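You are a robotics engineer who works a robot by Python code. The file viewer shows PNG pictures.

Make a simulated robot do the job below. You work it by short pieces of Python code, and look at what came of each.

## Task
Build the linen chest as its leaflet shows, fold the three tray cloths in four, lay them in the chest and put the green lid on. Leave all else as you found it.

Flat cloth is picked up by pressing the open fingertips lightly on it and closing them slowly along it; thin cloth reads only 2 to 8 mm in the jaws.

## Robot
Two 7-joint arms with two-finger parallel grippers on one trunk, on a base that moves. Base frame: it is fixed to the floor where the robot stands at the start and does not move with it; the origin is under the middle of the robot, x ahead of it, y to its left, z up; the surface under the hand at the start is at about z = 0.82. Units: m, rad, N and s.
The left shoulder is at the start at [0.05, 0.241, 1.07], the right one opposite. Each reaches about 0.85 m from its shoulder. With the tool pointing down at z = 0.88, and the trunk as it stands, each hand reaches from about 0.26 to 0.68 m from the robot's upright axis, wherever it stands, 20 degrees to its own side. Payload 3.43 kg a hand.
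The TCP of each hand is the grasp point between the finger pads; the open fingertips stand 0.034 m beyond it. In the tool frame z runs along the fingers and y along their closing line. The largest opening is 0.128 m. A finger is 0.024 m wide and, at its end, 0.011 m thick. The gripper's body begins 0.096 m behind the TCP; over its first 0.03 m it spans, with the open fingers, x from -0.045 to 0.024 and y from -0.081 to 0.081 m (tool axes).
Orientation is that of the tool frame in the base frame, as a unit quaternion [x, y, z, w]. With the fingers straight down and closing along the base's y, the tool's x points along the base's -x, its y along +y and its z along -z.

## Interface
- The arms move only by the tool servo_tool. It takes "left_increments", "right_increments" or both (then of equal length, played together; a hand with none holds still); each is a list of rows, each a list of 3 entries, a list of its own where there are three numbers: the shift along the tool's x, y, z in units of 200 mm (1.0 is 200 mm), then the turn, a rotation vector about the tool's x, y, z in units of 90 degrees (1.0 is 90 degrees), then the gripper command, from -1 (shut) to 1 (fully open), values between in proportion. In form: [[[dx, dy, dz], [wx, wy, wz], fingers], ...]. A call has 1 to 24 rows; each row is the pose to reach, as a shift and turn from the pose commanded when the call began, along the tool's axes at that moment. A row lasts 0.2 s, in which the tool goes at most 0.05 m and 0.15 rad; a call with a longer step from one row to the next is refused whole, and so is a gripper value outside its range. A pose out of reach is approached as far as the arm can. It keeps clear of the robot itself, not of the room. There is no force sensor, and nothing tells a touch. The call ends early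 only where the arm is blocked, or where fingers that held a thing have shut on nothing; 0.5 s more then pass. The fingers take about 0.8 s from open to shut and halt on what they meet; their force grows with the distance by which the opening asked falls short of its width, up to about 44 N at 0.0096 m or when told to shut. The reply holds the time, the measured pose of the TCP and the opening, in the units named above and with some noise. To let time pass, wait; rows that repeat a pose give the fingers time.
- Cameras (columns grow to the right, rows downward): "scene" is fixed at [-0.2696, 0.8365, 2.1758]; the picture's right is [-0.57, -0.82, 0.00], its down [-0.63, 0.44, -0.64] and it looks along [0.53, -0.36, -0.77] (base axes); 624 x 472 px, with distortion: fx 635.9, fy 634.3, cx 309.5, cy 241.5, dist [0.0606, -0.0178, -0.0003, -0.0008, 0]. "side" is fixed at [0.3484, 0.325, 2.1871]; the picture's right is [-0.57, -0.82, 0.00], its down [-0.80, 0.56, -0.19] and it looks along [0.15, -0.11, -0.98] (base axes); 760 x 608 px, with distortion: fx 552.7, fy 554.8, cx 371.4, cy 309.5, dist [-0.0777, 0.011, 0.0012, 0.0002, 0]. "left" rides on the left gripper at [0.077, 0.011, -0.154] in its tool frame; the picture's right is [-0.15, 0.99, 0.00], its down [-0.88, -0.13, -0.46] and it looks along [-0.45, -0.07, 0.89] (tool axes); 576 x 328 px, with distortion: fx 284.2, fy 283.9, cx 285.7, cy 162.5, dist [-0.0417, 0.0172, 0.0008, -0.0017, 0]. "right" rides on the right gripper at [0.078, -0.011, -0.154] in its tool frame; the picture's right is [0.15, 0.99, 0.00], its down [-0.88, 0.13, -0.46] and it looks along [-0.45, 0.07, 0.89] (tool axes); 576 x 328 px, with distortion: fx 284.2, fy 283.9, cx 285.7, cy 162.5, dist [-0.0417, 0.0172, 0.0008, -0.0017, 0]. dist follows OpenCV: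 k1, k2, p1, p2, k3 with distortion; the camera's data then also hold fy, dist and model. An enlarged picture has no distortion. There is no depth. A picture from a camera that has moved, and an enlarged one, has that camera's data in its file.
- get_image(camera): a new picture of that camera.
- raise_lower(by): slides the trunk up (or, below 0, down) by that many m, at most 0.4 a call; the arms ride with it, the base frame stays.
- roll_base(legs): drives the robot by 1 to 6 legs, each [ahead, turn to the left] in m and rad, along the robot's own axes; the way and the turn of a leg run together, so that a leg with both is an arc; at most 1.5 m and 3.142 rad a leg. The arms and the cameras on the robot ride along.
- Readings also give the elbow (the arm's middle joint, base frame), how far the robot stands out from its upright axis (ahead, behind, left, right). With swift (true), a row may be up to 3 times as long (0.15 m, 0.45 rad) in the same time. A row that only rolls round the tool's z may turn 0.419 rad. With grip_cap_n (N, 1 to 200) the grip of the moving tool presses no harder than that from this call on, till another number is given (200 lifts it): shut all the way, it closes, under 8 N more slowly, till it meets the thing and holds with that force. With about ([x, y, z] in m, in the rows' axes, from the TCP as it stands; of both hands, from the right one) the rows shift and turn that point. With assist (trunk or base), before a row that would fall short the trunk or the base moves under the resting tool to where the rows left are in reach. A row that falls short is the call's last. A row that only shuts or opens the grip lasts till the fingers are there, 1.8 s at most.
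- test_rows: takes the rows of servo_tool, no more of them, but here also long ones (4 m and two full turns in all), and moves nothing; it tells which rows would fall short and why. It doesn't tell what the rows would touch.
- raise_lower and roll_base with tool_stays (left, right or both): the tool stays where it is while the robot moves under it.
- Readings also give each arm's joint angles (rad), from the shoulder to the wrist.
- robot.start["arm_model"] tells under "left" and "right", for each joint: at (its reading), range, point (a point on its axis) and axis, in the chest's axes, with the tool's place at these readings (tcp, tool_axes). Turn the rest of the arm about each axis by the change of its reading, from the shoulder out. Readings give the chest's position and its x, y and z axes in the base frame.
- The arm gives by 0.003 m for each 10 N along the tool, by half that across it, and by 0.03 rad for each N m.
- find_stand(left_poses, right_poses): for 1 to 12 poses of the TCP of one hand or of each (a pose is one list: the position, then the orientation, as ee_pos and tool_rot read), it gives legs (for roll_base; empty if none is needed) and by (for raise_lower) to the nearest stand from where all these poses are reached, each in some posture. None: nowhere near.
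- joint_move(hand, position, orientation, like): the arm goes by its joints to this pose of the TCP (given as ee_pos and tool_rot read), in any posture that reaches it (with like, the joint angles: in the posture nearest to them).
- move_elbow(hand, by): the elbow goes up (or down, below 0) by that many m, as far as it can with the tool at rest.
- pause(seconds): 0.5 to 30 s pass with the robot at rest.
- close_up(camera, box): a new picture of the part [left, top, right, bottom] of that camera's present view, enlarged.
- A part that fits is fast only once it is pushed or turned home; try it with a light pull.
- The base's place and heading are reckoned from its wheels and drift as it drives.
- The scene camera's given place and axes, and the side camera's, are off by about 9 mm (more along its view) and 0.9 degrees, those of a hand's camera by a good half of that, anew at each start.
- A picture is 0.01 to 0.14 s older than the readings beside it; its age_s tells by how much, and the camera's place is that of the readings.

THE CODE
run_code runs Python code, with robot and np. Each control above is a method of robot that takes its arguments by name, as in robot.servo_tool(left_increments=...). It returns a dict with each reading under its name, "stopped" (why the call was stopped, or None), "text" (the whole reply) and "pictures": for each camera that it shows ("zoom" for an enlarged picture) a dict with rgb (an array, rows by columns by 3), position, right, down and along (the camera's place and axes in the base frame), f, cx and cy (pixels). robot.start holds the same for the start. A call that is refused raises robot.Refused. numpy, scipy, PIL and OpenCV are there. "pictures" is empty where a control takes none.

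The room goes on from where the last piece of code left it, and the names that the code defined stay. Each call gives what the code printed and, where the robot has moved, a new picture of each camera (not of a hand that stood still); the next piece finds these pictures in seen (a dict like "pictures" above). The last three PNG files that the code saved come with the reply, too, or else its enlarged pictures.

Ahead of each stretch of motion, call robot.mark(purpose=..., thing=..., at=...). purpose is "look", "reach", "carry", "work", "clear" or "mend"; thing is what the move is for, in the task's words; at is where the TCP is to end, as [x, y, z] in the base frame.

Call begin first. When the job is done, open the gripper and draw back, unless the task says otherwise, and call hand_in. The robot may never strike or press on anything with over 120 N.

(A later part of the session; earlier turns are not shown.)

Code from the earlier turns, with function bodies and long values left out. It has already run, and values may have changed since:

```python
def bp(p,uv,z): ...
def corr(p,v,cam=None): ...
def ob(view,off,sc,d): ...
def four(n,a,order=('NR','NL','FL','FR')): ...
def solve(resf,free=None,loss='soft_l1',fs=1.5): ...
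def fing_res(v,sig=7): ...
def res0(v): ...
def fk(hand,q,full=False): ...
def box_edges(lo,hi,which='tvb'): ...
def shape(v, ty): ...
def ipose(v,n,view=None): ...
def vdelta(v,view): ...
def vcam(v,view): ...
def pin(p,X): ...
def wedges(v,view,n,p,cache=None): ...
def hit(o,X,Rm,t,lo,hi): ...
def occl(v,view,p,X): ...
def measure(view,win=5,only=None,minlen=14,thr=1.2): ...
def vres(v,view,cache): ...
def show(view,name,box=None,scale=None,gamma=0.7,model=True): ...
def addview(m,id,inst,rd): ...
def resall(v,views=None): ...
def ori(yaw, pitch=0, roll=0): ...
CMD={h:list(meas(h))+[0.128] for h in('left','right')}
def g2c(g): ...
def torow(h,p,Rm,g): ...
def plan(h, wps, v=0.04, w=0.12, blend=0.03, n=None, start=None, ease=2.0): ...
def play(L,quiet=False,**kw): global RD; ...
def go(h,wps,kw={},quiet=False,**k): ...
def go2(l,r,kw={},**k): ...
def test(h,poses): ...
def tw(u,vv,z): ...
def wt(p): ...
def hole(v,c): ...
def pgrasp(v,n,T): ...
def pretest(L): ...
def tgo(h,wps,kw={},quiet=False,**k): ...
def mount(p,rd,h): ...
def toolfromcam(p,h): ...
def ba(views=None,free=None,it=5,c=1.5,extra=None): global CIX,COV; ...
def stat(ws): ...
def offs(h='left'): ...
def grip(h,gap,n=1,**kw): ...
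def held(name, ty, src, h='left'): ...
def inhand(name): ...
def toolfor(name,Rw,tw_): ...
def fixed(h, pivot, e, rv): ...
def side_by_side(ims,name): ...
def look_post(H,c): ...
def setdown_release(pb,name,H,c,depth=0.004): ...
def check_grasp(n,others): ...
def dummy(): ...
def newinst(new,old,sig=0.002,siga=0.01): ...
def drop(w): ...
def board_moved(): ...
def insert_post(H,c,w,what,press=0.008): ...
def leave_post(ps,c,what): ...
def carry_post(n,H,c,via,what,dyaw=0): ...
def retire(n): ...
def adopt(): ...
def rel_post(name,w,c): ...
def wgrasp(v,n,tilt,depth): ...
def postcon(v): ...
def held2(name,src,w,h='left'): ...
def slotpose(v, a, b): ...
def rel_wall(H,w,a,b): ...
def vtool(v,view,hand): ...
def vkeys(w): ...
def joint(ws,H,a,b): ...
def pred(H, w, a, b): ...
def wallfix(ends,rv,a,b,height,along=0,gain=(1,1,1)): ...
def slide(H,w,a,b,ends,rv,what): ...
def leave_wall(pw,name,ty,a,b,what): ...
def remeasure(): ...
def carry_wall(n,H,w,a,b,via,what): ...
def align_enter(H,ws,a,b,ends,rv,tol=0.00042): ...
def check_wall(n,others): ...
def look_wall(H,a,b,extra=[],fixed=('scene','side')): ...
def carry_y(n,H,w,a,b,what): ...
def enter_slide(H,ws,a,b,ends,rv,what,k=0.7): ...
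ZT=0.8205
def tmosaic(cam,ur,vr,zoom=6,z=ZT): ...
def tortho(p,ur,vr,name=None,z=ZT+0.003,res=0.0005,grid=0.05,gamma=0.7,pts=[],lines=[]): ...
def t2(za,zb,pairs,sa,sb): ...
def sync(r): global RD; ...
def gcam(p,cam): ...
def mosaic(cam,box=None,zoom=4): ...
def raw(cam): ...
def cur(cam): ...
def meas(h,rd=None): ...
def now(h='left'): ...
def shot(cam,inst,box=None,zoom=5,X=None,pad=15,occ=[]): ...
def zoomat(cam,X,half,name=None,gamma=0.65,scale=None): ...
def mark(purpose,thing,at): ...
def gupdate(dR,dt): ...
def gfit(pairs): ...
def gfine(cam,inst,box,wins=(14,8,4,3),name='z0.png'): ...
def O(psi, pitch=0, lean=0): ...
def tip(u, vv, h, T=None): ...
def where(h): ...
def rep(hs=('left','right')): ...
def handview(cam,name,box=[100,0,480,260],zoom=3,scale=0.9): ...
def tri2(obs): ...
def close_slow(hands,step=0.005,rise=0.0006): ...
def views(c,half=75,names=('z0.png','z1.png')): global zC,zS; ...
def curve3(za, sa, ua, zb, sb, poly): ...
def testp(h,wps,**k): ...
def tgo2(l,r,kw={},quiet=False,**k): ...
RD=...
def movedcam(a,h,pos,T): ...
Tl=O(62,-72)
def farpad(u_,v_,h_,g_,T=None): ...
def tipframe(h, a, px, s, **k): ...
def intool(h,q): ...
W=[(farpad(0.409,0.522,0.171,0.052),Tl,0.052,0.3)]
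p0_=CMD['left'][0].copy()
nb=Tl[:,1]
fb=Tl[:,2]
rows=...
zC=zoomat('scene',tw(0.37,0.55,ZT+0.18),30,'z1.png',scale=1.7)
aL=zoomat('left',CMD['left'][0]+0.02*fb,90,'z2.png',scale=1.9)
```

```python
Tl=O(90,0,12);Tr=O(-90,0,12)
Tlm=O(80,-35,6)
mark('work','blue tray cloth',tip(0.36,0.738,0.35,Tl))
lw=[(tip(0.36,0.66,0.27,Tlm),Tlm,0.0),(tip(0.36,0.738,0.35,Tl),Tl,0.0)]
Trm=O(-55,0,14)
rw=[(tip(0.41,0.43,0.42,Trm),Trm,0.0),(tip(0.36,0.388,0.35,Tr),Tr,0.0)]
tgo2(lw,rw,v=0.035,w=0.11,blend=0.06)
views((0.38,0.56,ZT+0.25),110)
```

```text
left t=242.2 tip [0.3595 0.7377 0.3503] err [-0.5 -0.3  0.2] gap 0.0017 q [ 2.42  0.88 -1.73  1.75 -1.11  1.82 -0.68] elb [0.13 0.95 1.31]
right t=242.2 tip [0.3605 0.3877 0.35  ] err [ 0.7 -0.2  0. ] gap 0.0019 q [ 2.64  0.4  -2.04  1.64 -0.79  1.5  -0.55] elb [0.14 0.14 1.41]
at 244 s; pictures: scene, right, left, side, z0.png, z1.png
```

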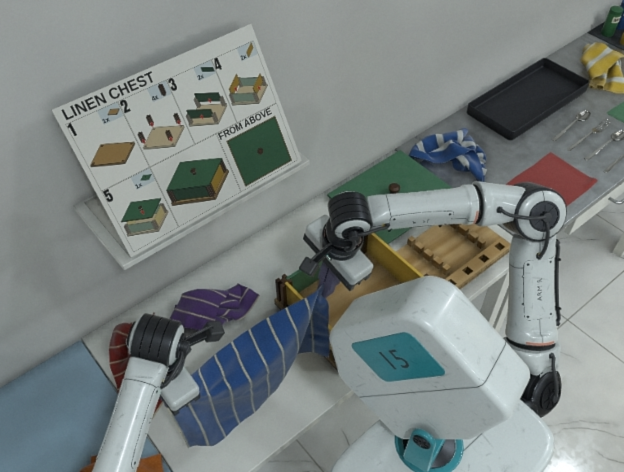

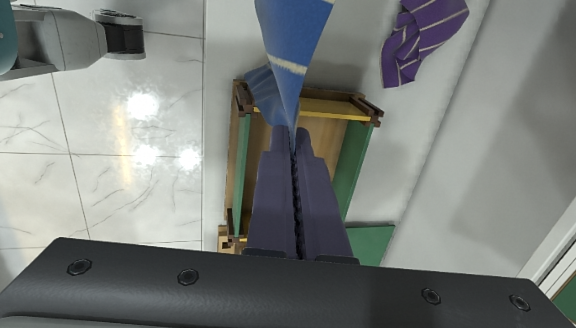

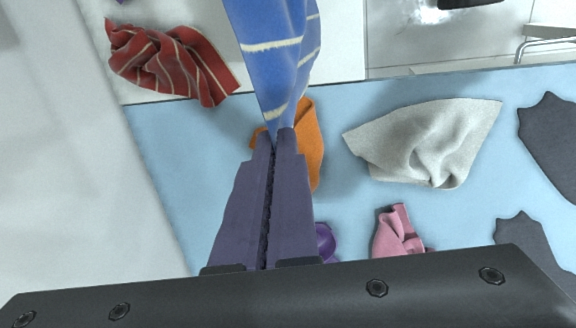

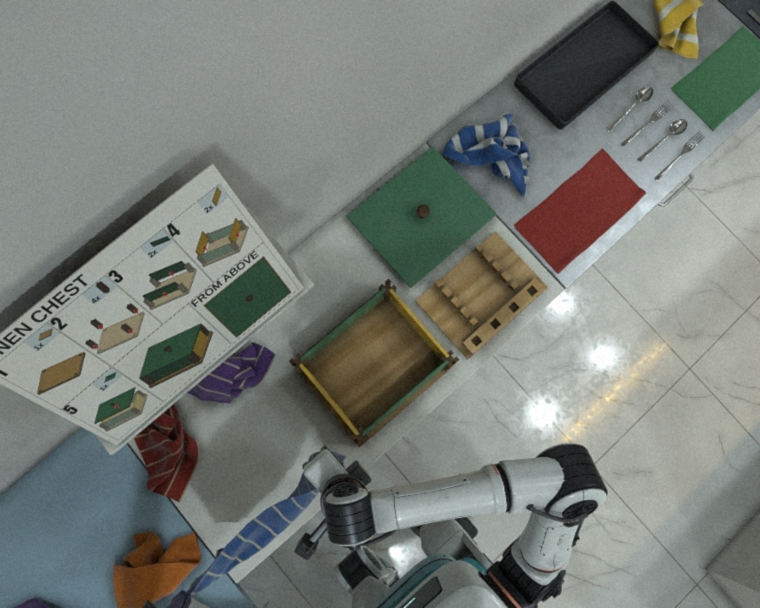

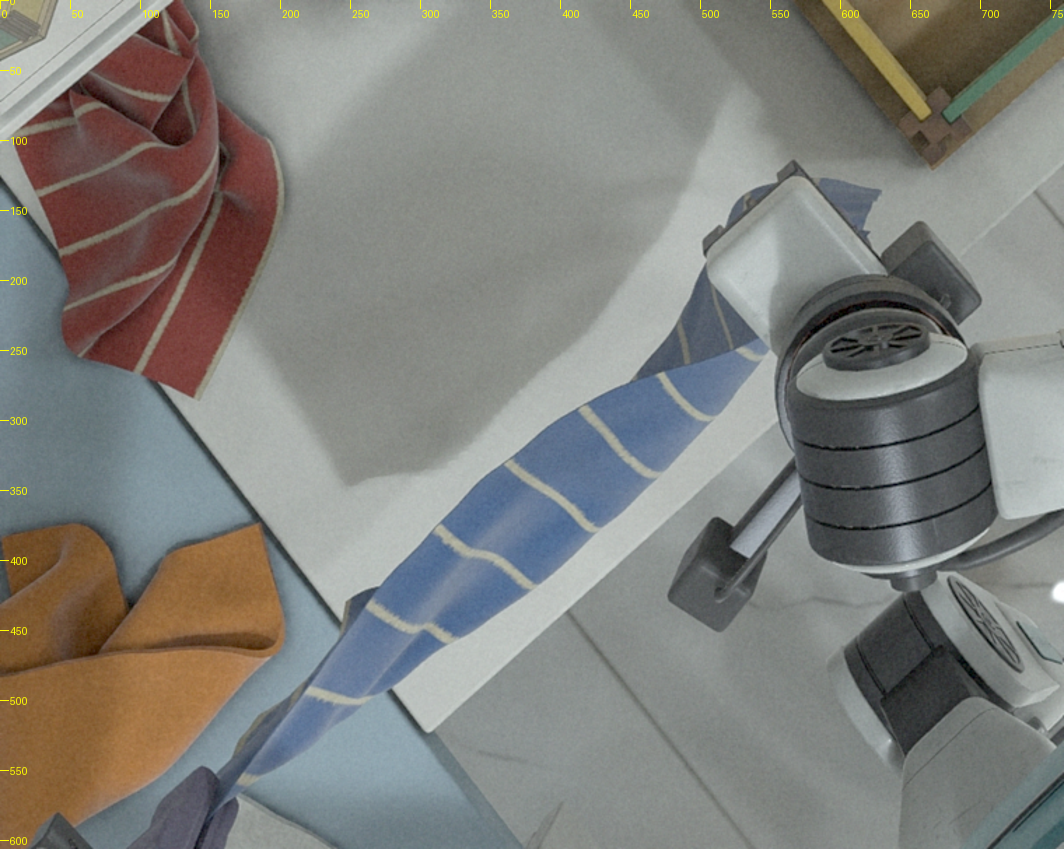

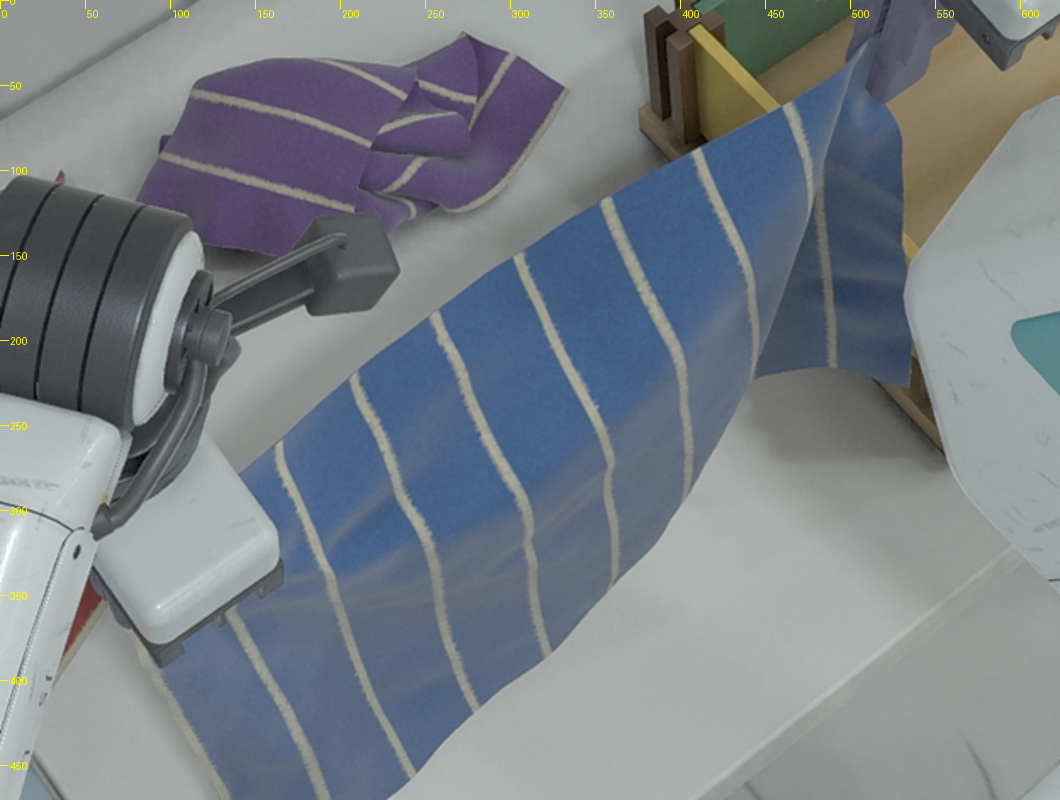

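```python
views((0.36,0.58,ZT+0.22),125)
aR=handview('right','z2.png',[170,0,410,200],4,0.9)
```

```text
at 245 s; pictures: z0.png, z1.png, z2.png
```

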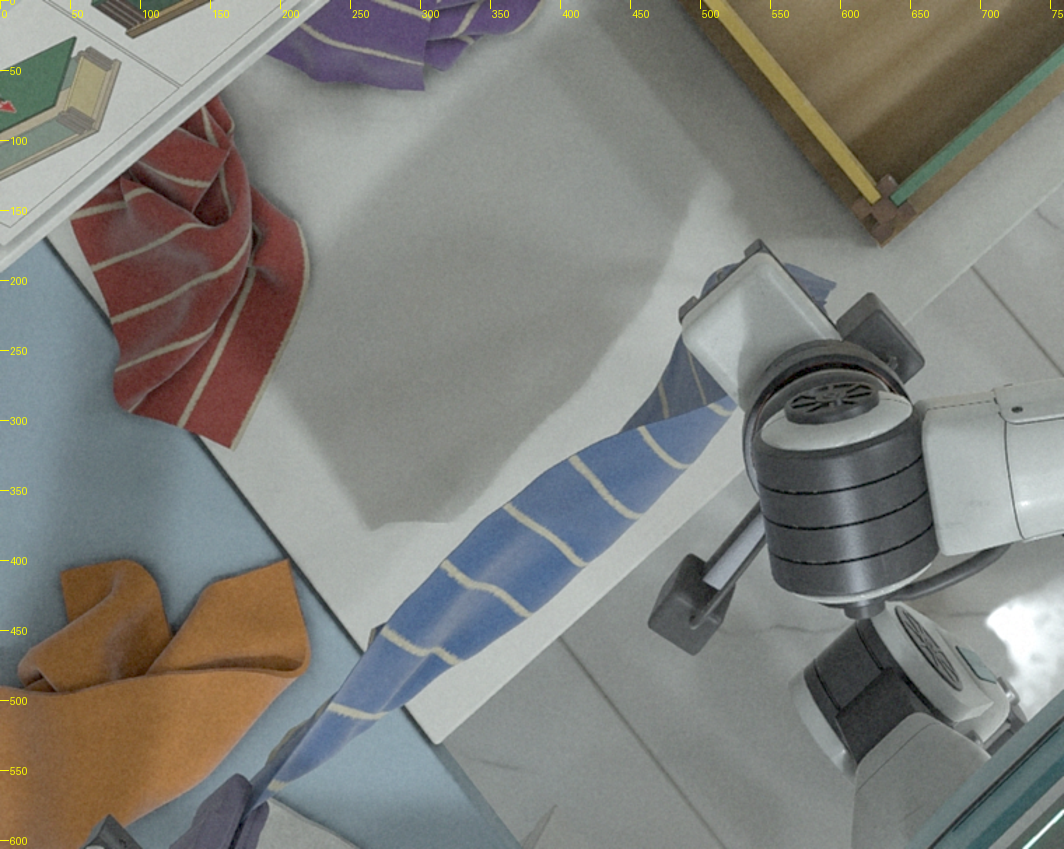

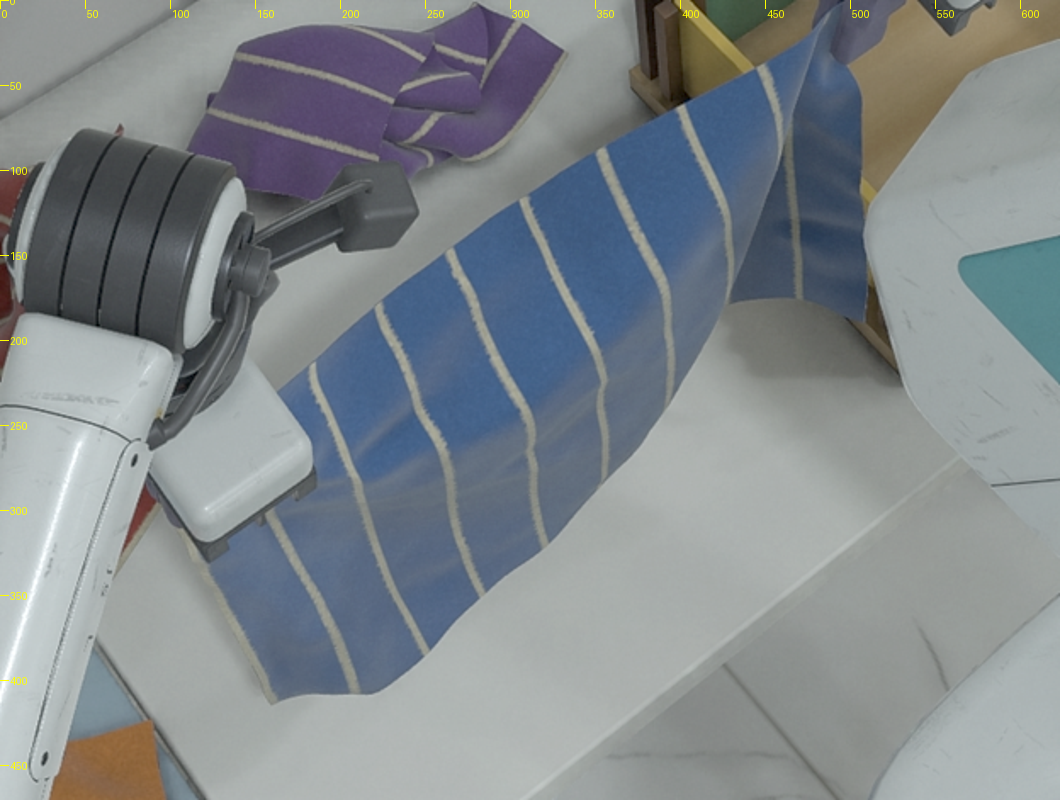

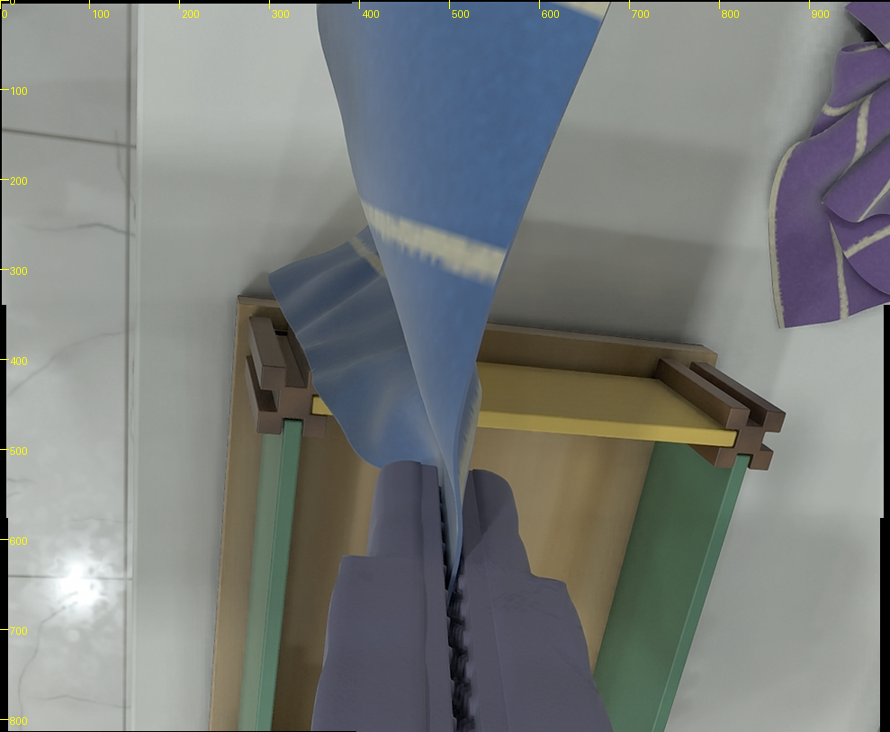

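```python
sd_=[(712,402),(641,428),(572,458),(507,503),(443,565),(383,628),(327,708)]
sc_=[(762,68),(680,107),(600,150),(523,199),(450,250),(380,305),(312,365)]
Q_=[]
for a_,b_ in zip(sd_,sc_):
    q,e=tri2([(zS,a_,1.4),(zC,b_,1.7)]);Q_.append(q);print(q,e)
print(np.linalg.norm(np.diff(Q_,axis=0),axis=1))
print('A',tri2([(zS,(836,284),1.4),(zC,(866,320),1.7),(aR,(269,274),.9)]))
print('s',tri2([(zC,(762,68),1.7),(aR,(503,267),.9)]))
for u_ in [(273,703),(357,694),(428,652),(485,595),(545,547),(606,478),(668,410),(798,298)]:
    print(u_,[wt(bp(zC,[(np.array(u_)+.5)/1.7-.5],ZT+h_)[0]).round(3)[:2] for h_ in(0.08,0.10,0.12)])
dummy()
```

```text
[0.3534 0.4429 0.3804] [0.0002, 0.0002]
[0.3664 0.4785 0.3692] [0.0004, 0.0004]
[0.3774 0.5149 0.358 ] [0.0003, 0.0003]
[0.382  0.5536 0.3521] [0.0004, 0.0004]
[0.3798 0.5937 0.3554] [0.0, 0.0]
[0.3759 0.6323 0.3575] [0.0003, 0.0003]
[0.3655 0.6713 0.3664] [0.0001, 0.0001]
[0.0395 0.0397 0.0394 0.0403 0.0389 0.0413]
A (array([0.348 , 0.383 , 0.1028]), [0.0009, 0.0008, 0.0015])
s (array([0.3584, 0.4394, 0.3717]), [0.0001, 0.0001])
(273, 703) [array([0.382, 0.731]), array([0.373, 0.733]), array([0.364, 0.735])]
(357, 694) [array([0.359, 0.698]), array([0.351, 0.7  ]), array([0.343, 0.703])]
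(428, 652) [array([0.355, 0.659]), array([0.346, 0.662]), array([0.338, 0.665])]
(485, 595) [array([0.361, 0.62 ]), array([0.352, 0.624]), array([0.344, 0.628])]
(545, 547) [array([0.362, 0.582]), array([0.354, 0.587]), array([0.345, 0.591])]
(606, 478) [array([0.373, 0.536]), array([0.364, 0.541]), array([0.355, 0.546])]
(668, 410) [array([0.383, 0.488]), array([0.374, 0.494]), array([0.365, 0.5  ])]
(798, 298) [array([0.39 , 0.394]), array([0.381, 0.401]), array([0.372, 0.409])]
at 245 s; pictures: d.png
```

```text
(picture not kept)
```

```python
VL,VR=0.741,0.384;PL,PR=7,15
def both(pts,vl=None,vr=None,gap=0.0):
    vl=VL if vl is None else vl;vr=VR if vr is None else vr
    lw=[];rw=[]
    for q in pts:
        u_,h_,ln=q[:3];f_=q[3] if len(q)>3 else 1.
        Tl=O(90,PL,ln);Tr=O(-90,PR,ln)
        lw.append((tip(u_,vl,h_,Tl),Tl,gap,f_));rw.append((tip(u_,vr,h_,Tr),Tr,gap,f_))
    return lw,rw
for ln in (0,-10):
    lw,rw=both([(0.255,0.31,ln),(0.25,0.14,ln),(0.33,0.095,0),(0.515,0.08,5)])
    print(ln,testp('left',lw)[:400]);print(testp('right',rw)[:400])
for ln in (30,40,50):
    lw,rw=both([(0.5,0.08,5),(0.44,0.09,ln/2),(0.365,0.02,ln)])
    print(ln,testp('left',lw)[:400]);print(testp('right',rw)[:400])
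print(RD['stands out'])
```

```text
0 every row is in reach
every row is in reach
-10 every row is in reach
every row is in reach
30 every row is in reach
every row is in reach
40 every row is in reach
every row is in reach
50 left hand would fall short: row 15, 16 (row 15: joint 4, 5 at its end (1 is at the shoulder); short by 0.005 m and 0.017 rad; the last pose is in reach with the trunk moved by 0.05 m; with assist the robot looks for a place from which the rows are in reach)
every row is in reach
[0.46, 0.28, 0.53, 0.41]
at 245 s; pictures: scene, side
```

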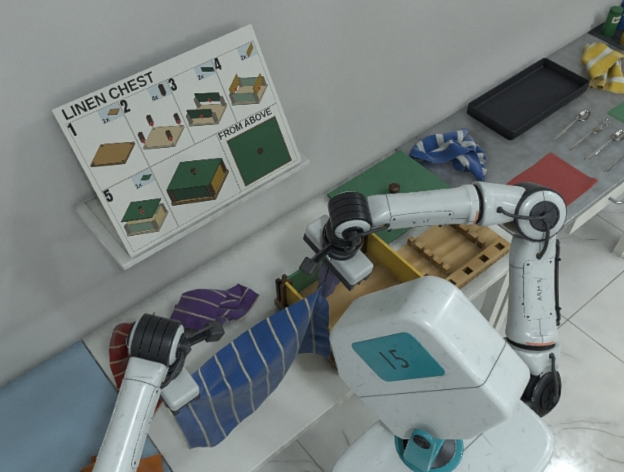

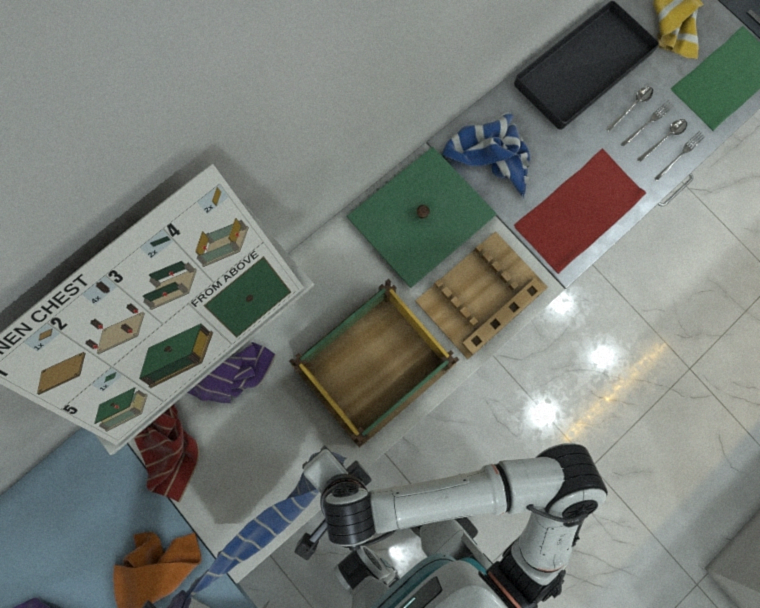

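```python
lw,rw=both([(0.25,0.32,0),(0.25,0.14,-5),(0.33,0.095,-3),(0.505,0.075,5)])
mark('work','blue tray cloth',lw[-1][0])
tgo2(lw,rw,v=0.03,w=0.11,blend=0.05)
Cs=tmosaic('side',(0.27,0.62),(0.32,0.82));Cc=tmosaic('scene',(0.27,0.62),(0.32,0.82))
tortho(Cs,(0.27,0.62),(0.32,0.82),'z0.png');tortho(Cc,(0.27,0.62),(0.32,0.82),'z1.png');
```

```text
left t=249.6 tip [0.5046 0.7401 0.0752] err [-0.3 -0.8  0.2] gap 0.0017 q [ 1.86  0.59 -2.01  1.39 -1.43  1.37 -0.83] elb [0.25 0.88 1.22]
right t=249.6 tip [0.5051 0.3838 0.0753] err [ 0.2 -0.1  0.3] gap 0.0019 q [ 1.92  0.04 -2.21  1.13 -1.18  1.37 -0.63] elb [0.29 0.25 1.25]
at 250 s; pictures: scene, right, left, side, z0.png, z1.png
```

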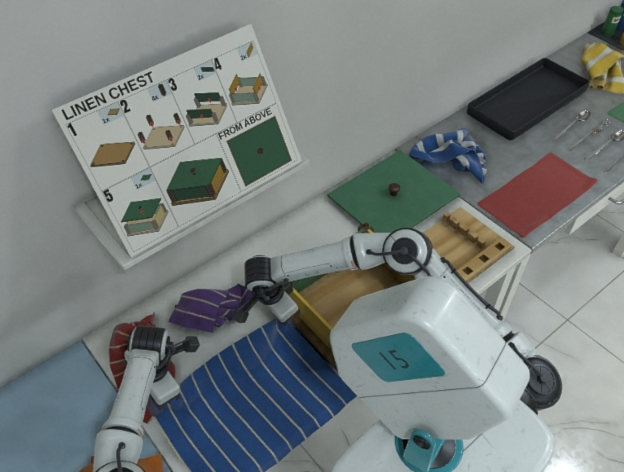

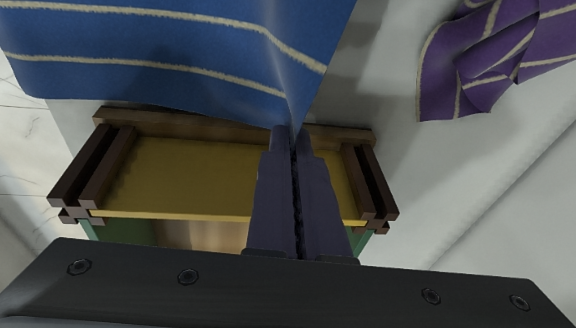

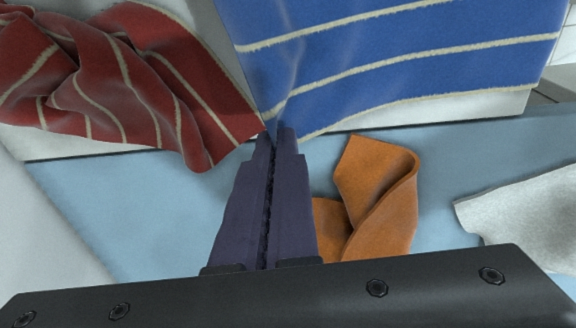

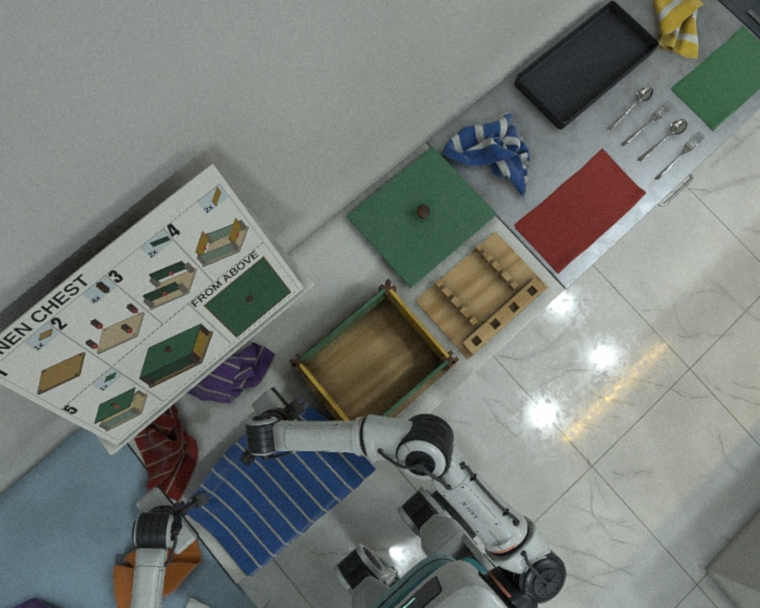

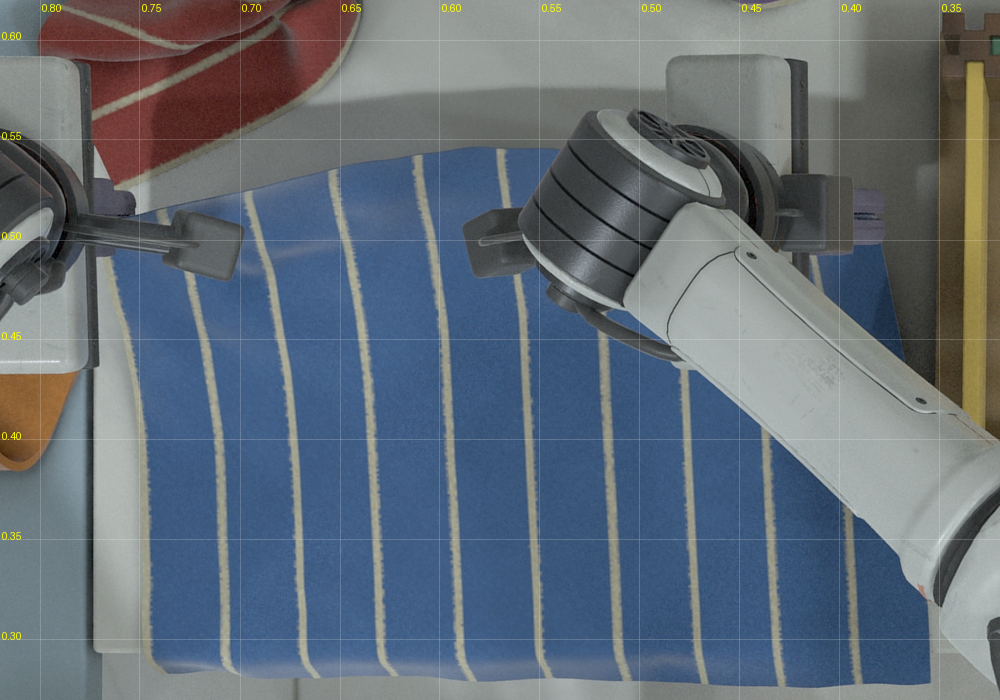

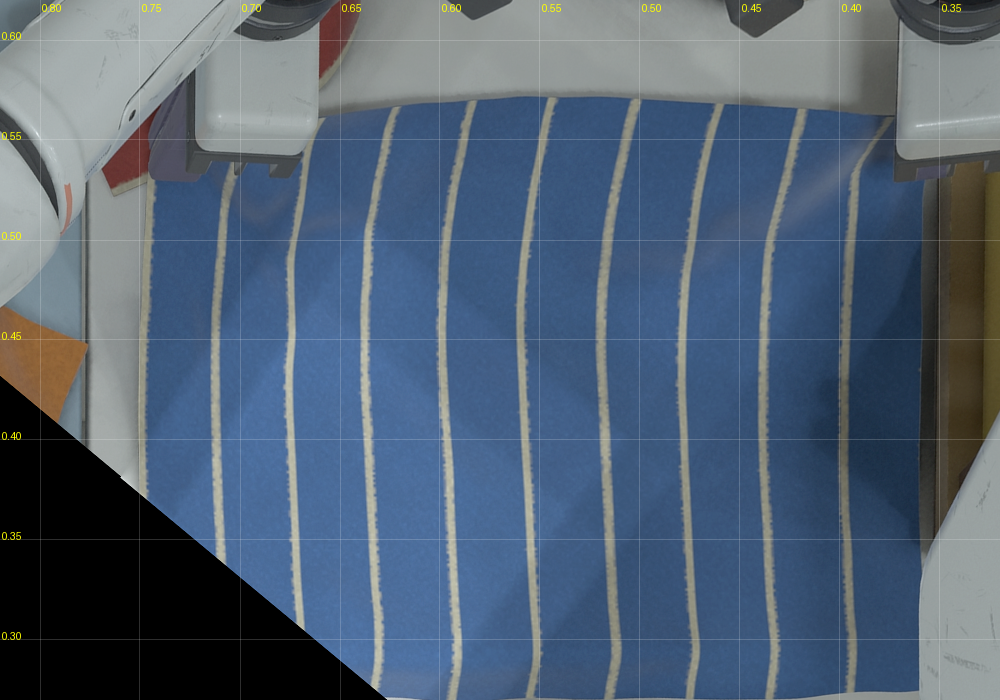

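```python
VL,VR=0.748,0.391
lw,rw=both([(0.565,0.075,10)])
mark('work','blue tray cloth',lw[-1][0])
tgo2(lw,rw,v=0.025,w=0.11,blend=0.05)
Cs=tmosaic('side',(0.27,0.62),(0.32,0.82))
tortho(Cs,(0.27,0.62),(0.32,0.82),'z0.png',z=ZT+0.002);
```

```text
left t=251.4 tip [0.5648 0.7476 0.075 ] err [-0.3 -0.4 -0. ] gap 0.0017 q [ 1.8   0.51 -1.99  1.18 -1.47  1.3  -0.92] elb [0.26 0.86 1.21]
right t=251.4 tip [0.5646 0.3908 0.0753] err [-0.5 -0.1  0.3] gap 0.0019 q [ 1.82 -0.04 -2.17  0.86 -1.29  1.38 -0.72] elb [0.29 0.27 1.22]
at 251 s; pictures: scene, right, left, side, z0.png
```

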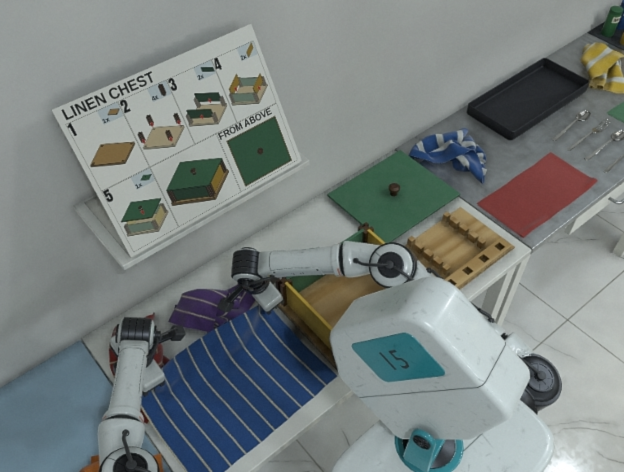

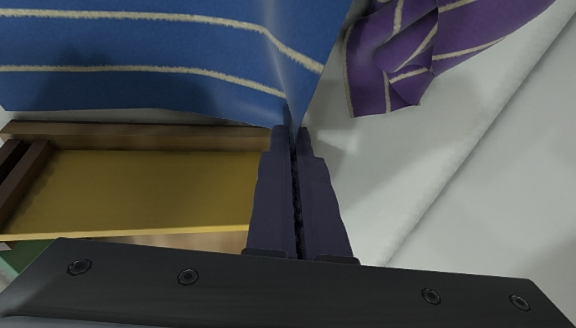

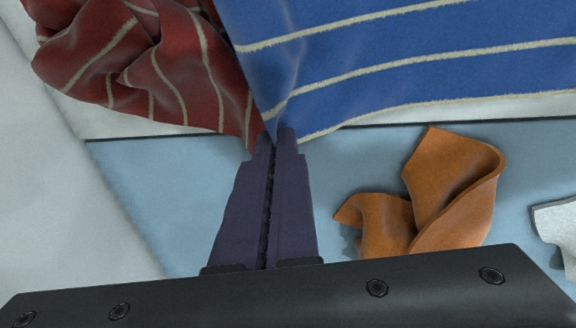

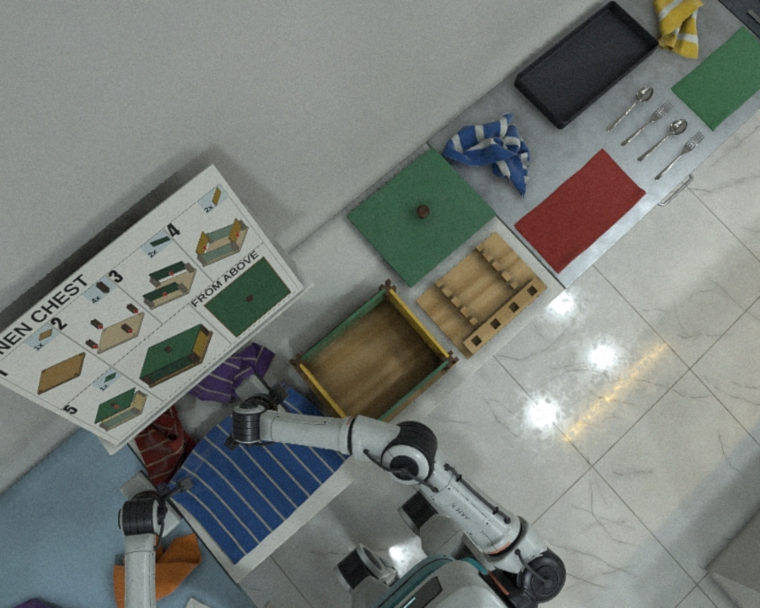

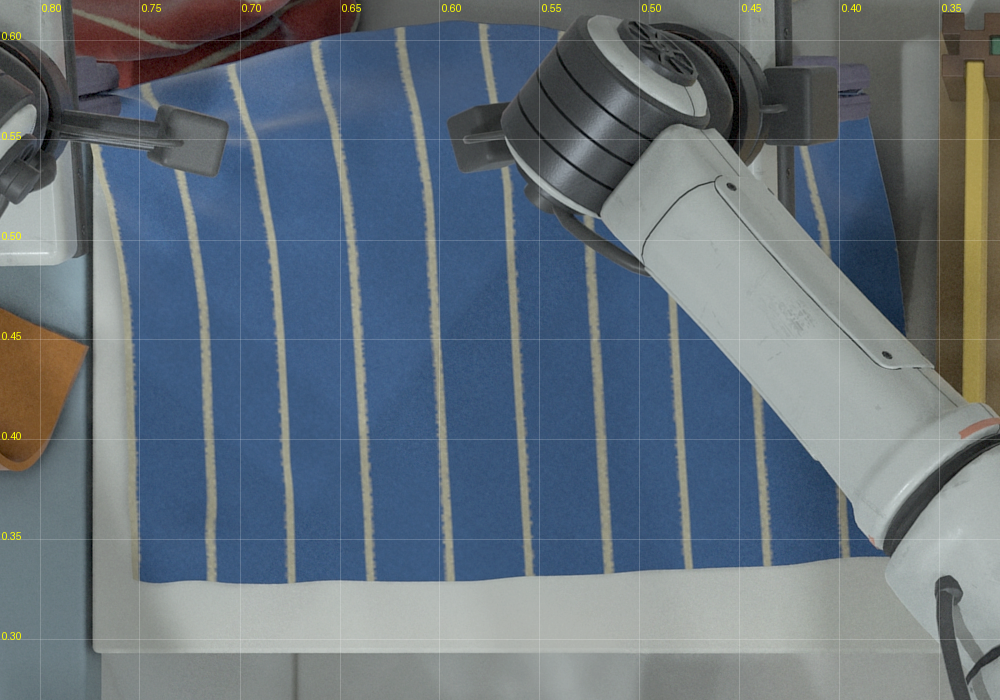

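```python
def both2(pts,gap=0.0):
    lw=[];rw=[]
    for q in pts:
        (ul,vl),(ur_,vr_),h_,ln=q[:4];f_=q[4] if len(q)>4 else 1.;g_=q[5] if len(q)>5 else gap
        Tl=O(90,PL,ln);Tr=O(-90,PR,ln)
        lw.append((tip(ul,vl,h_,Tl),Tl,g_,f_));rw.append((tip(ur_,vr_,h_,Tr),Tr,g_,f_))
    return lw,rw
lw,rw=both2([((0.49,0.743),(0.50,0.386),0.105,15),((0.41,0.739),(0.425,0.381),0.07,30),((0.356,0.736),(0.379,0.378),0.02,40,0.6)])
mark('work','blue tray cloth',lw[-1][0])
tgo2(lw,rw,v=0.025,w=0.11,blend=0.04)
Cs=tmosaic('side',(0.27,0.55),(0.32,0.82));Cc=tmosaic('scene',(0.27,0.55),(0.32,0.82))
tortho(Cs,(0.27,0.55),(0.32,0.82),'z0.png',z=ZT+0.004);tortho(Cc,(0.27,0.55),(0.32,0.82),'z1.png',z=ZT+0.004);
```

```text
left t=254.8 tip [0.3574 0.7354 0.0189] err [ 1.5 -0.5 -1. ] gap 0.0017 q [ 1.66  1.02 -2.2   2.51 -2.71  1.4   0.21] elb [0.16 0.98 1.16]
right t=254.8 tip [0.379  0.3783 0.0204] err [0.2 0.3 0.5] gap 0.0019 q [ 2.   -0.02 -2.34  2.16 -2.06  1.32  0.81] elb [0.28 0.26 1.27]
at 255 s; pictures: scene, right, left, side, z0.png, z1.png
```

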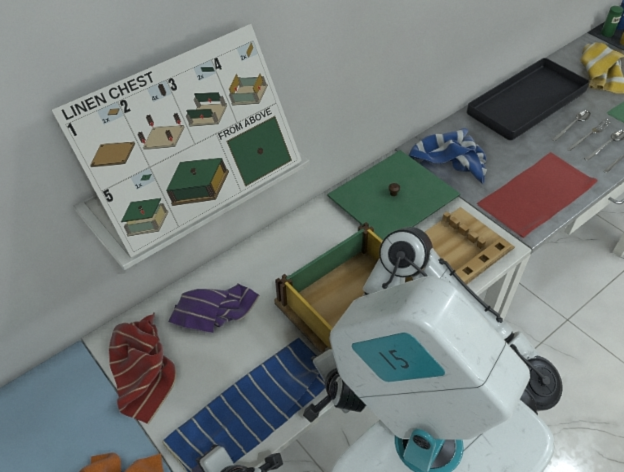

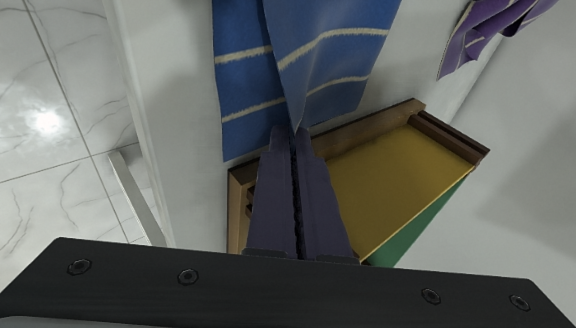

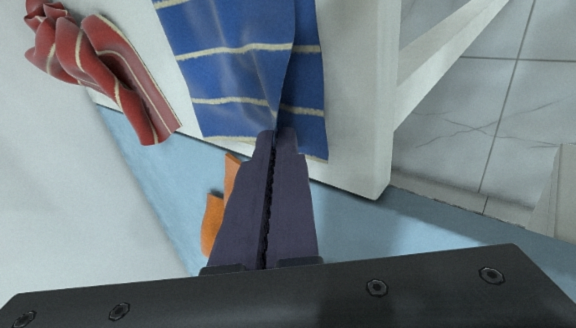

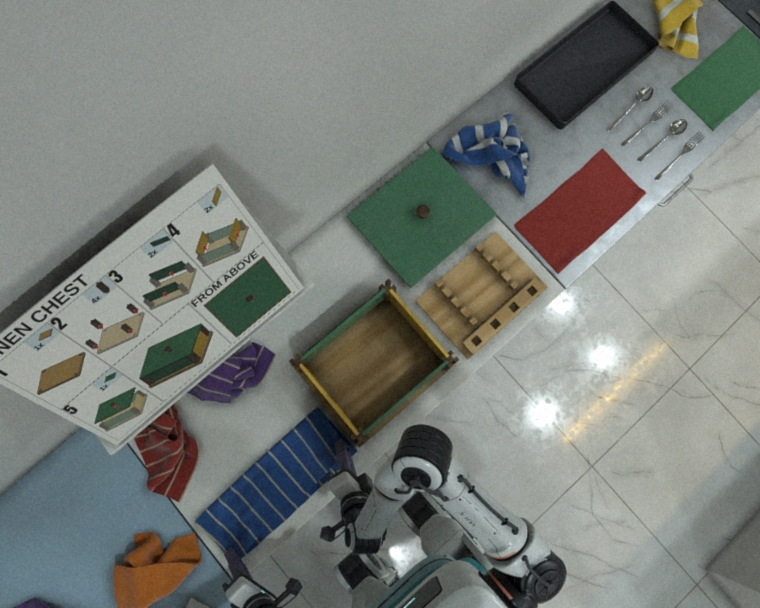

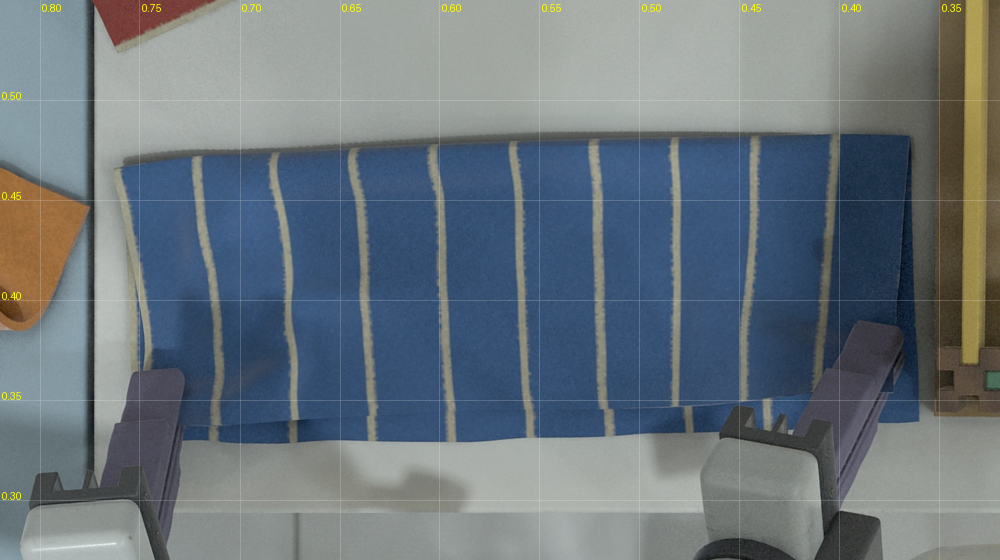

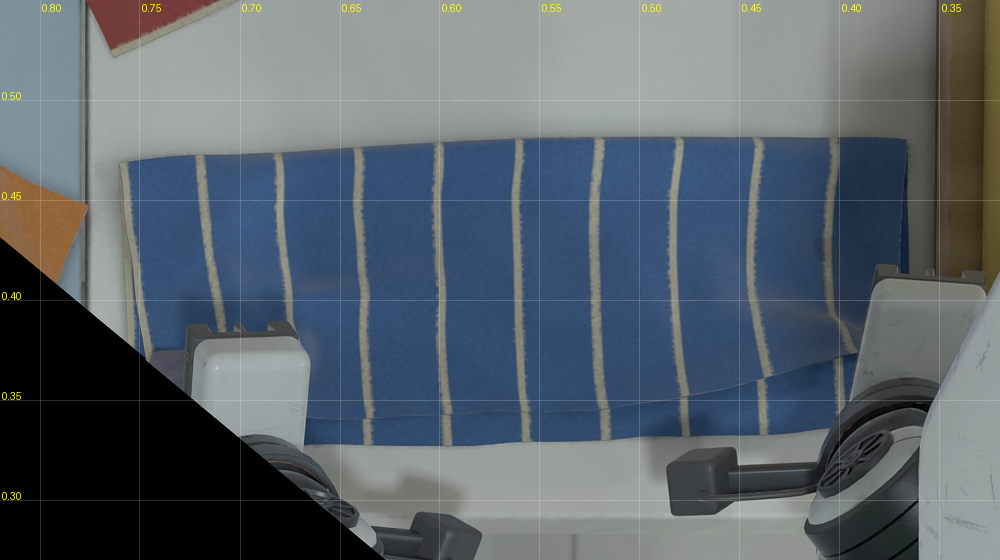

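```python
Tl=O(90,PL,30);Tr=O(-90,PR,38)
lw=[(tip(0.344,0.737,0.018,Tl),Tl,0.0,0.4)];rw=[(tip(0.367,0.377,0.018,Tr),Tr,0.0,0.4)]
tgo2(lw,rw,v=0.025,w=0.11)
Tl2=O(90,PL,22);Tr2=O(-90,PR,30)
lw2=[(tip(0.315,0.739,0.045,Tl2),Tl2,0.022,0.5),(tip(0.30,0.735,0.12,O(90,0,10)),O(90,0,10),0.03)]
rw2=[(tip(0.328,0.380,0.05,Tr2),Tr2,0.022,0.5),(tip(0.31,0.40,0.13,O(-90,0,10)),O(-90,0,10),0.03)]
print(testp('left',lw2)[:300],testp('right',rw2)[:300])
Cs=tmosaic('side',(0.27,0.55),(0.32,0.82))
tortho(Cs,(0.27,0.55),(0.32,0.82),'z0.png',z=ZT+0.004);
```

```text
left t=256.4 tip [0.3441 0.7364 0.0184] err [-0.1 -0.4  0.3] gap 0.0017 q [ 1.74  1.03 -2.14  2.48 -2.41  1.35  0.07] elb [0.16 0.98 1.17]
right t=256.4 tip [0.3673 0.3771 0.0181] err [0.1 0.  0. ] gap 0.0019 q [ 2.   -0.01 -2.33  2.18 -2.05  1.33  0.81] elb [0.28 0.26 1.27]
every row is in reach every row is in reach
at 256 s; pictures: scene, right, left, side, z0.png
```

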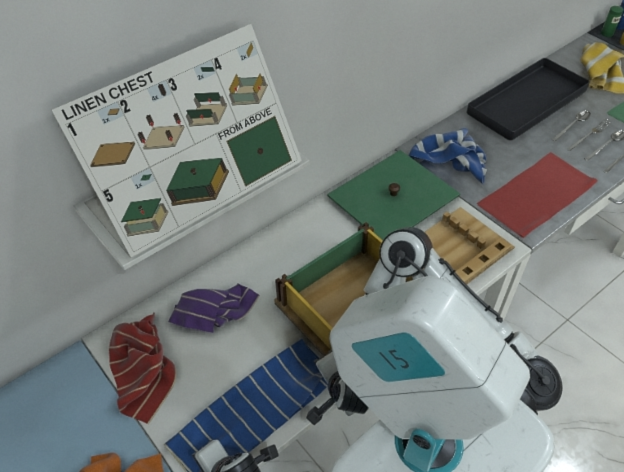

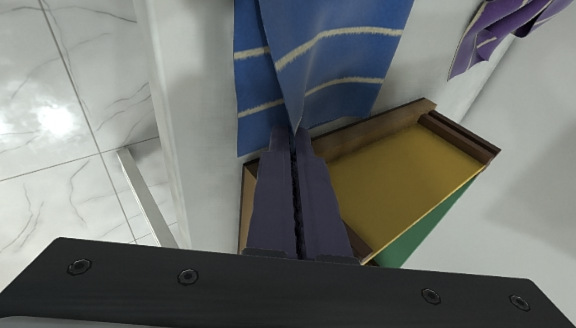

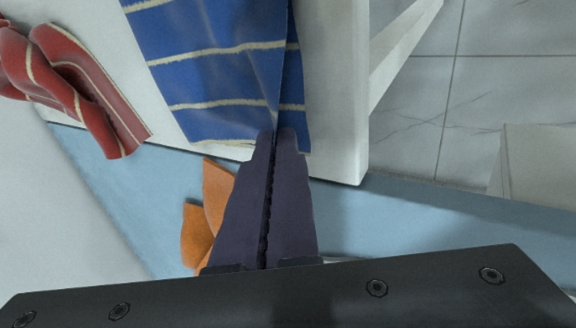

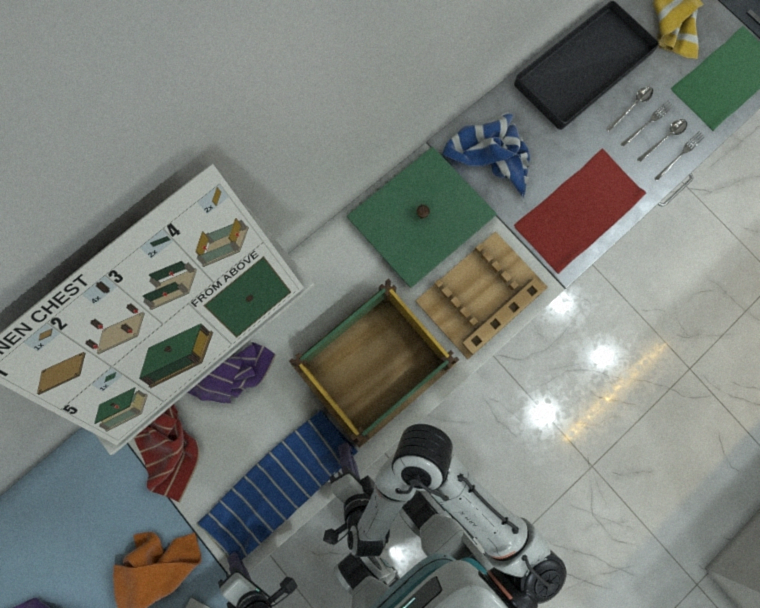

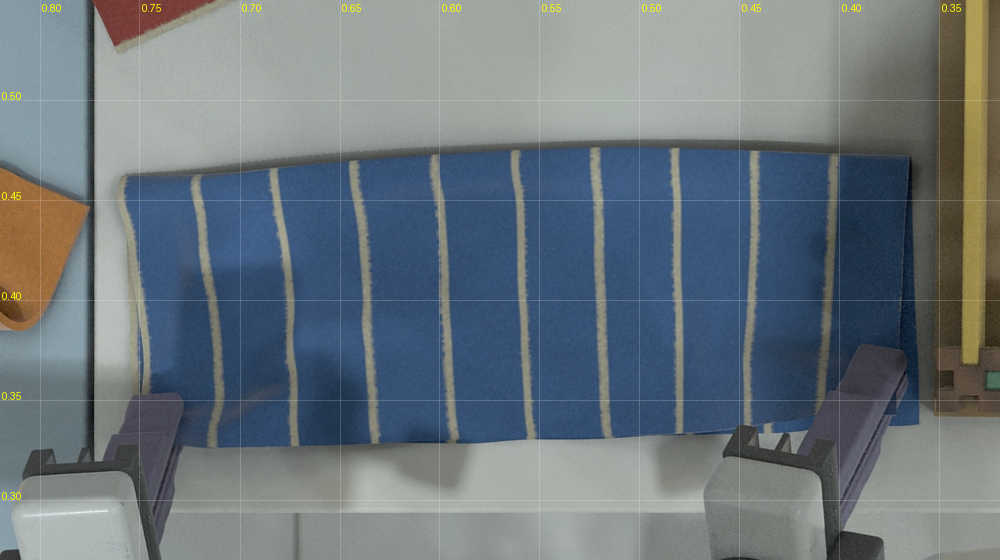

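```python
mark('clear','blue tray cloth',lw2[-1][0])
play({h:[(CMD[h][0]+[0,0,0.004],CMD[h][1],0.02)]*2 for h in('left','right')},quiet=True)
Tq=O(0,0,0)
lw2=[(tip(0.315,0.739,0.045,Tl2),Tl2,0.02,0.45),(tip(0.30,0.76,0.12,O(90,0,10)),O(90,0,10),0.03),(tip(0.31,0.80,0.2,O(90,0,5)),O(90,0,5),0.04)]
rw2=[(tip(0.328,0.380,0.05,Tr2),Tr2,0.02,0.45),(tip(0.32,0.42,0.13,O(-70,0,15)),O(-70,0,15),0.03),(tip(0.385,0.53,0.10,Tq),Tq,0.064)]
tgo2(lw2,rw2,v=0.035,w=0.13,blend=0.03)
Cs=tmosaic('side',(0.27,0.55),(0.32,0.82));Cc=tmosaic('scene',(0.27,0.55),(0.32,0.82))
tortho(Cs,(0.27,0.55),(0.32,0.82),'z0.png',z=ZT+0.004);tortho(Cc,(0.27,0.55),(0.32,0.82),'z1.png',z=ZT+0.004);
```

```text
left t=261.7 tip [0.3101 0.7996 0.1993] err [ 0.1 -0.4 -0.7] gap 0.0406 q [ 2.19  1.24 -1.79  2.11 -1.28  1.72 -0.71] elb [0.08 1.01 1.22]
right t=261.7 tip [0.3843 0.5299 0.1005] err [-0.7 -0.1  0.5] gap 0.0627 q [ 1.86  0.05 -1.82  1.42 -1.24  1.39 -1.83] elb [0.29 0.25 1.24]
at 262 s; pictures: scene, right, left, side, z0.png, z1.png
```

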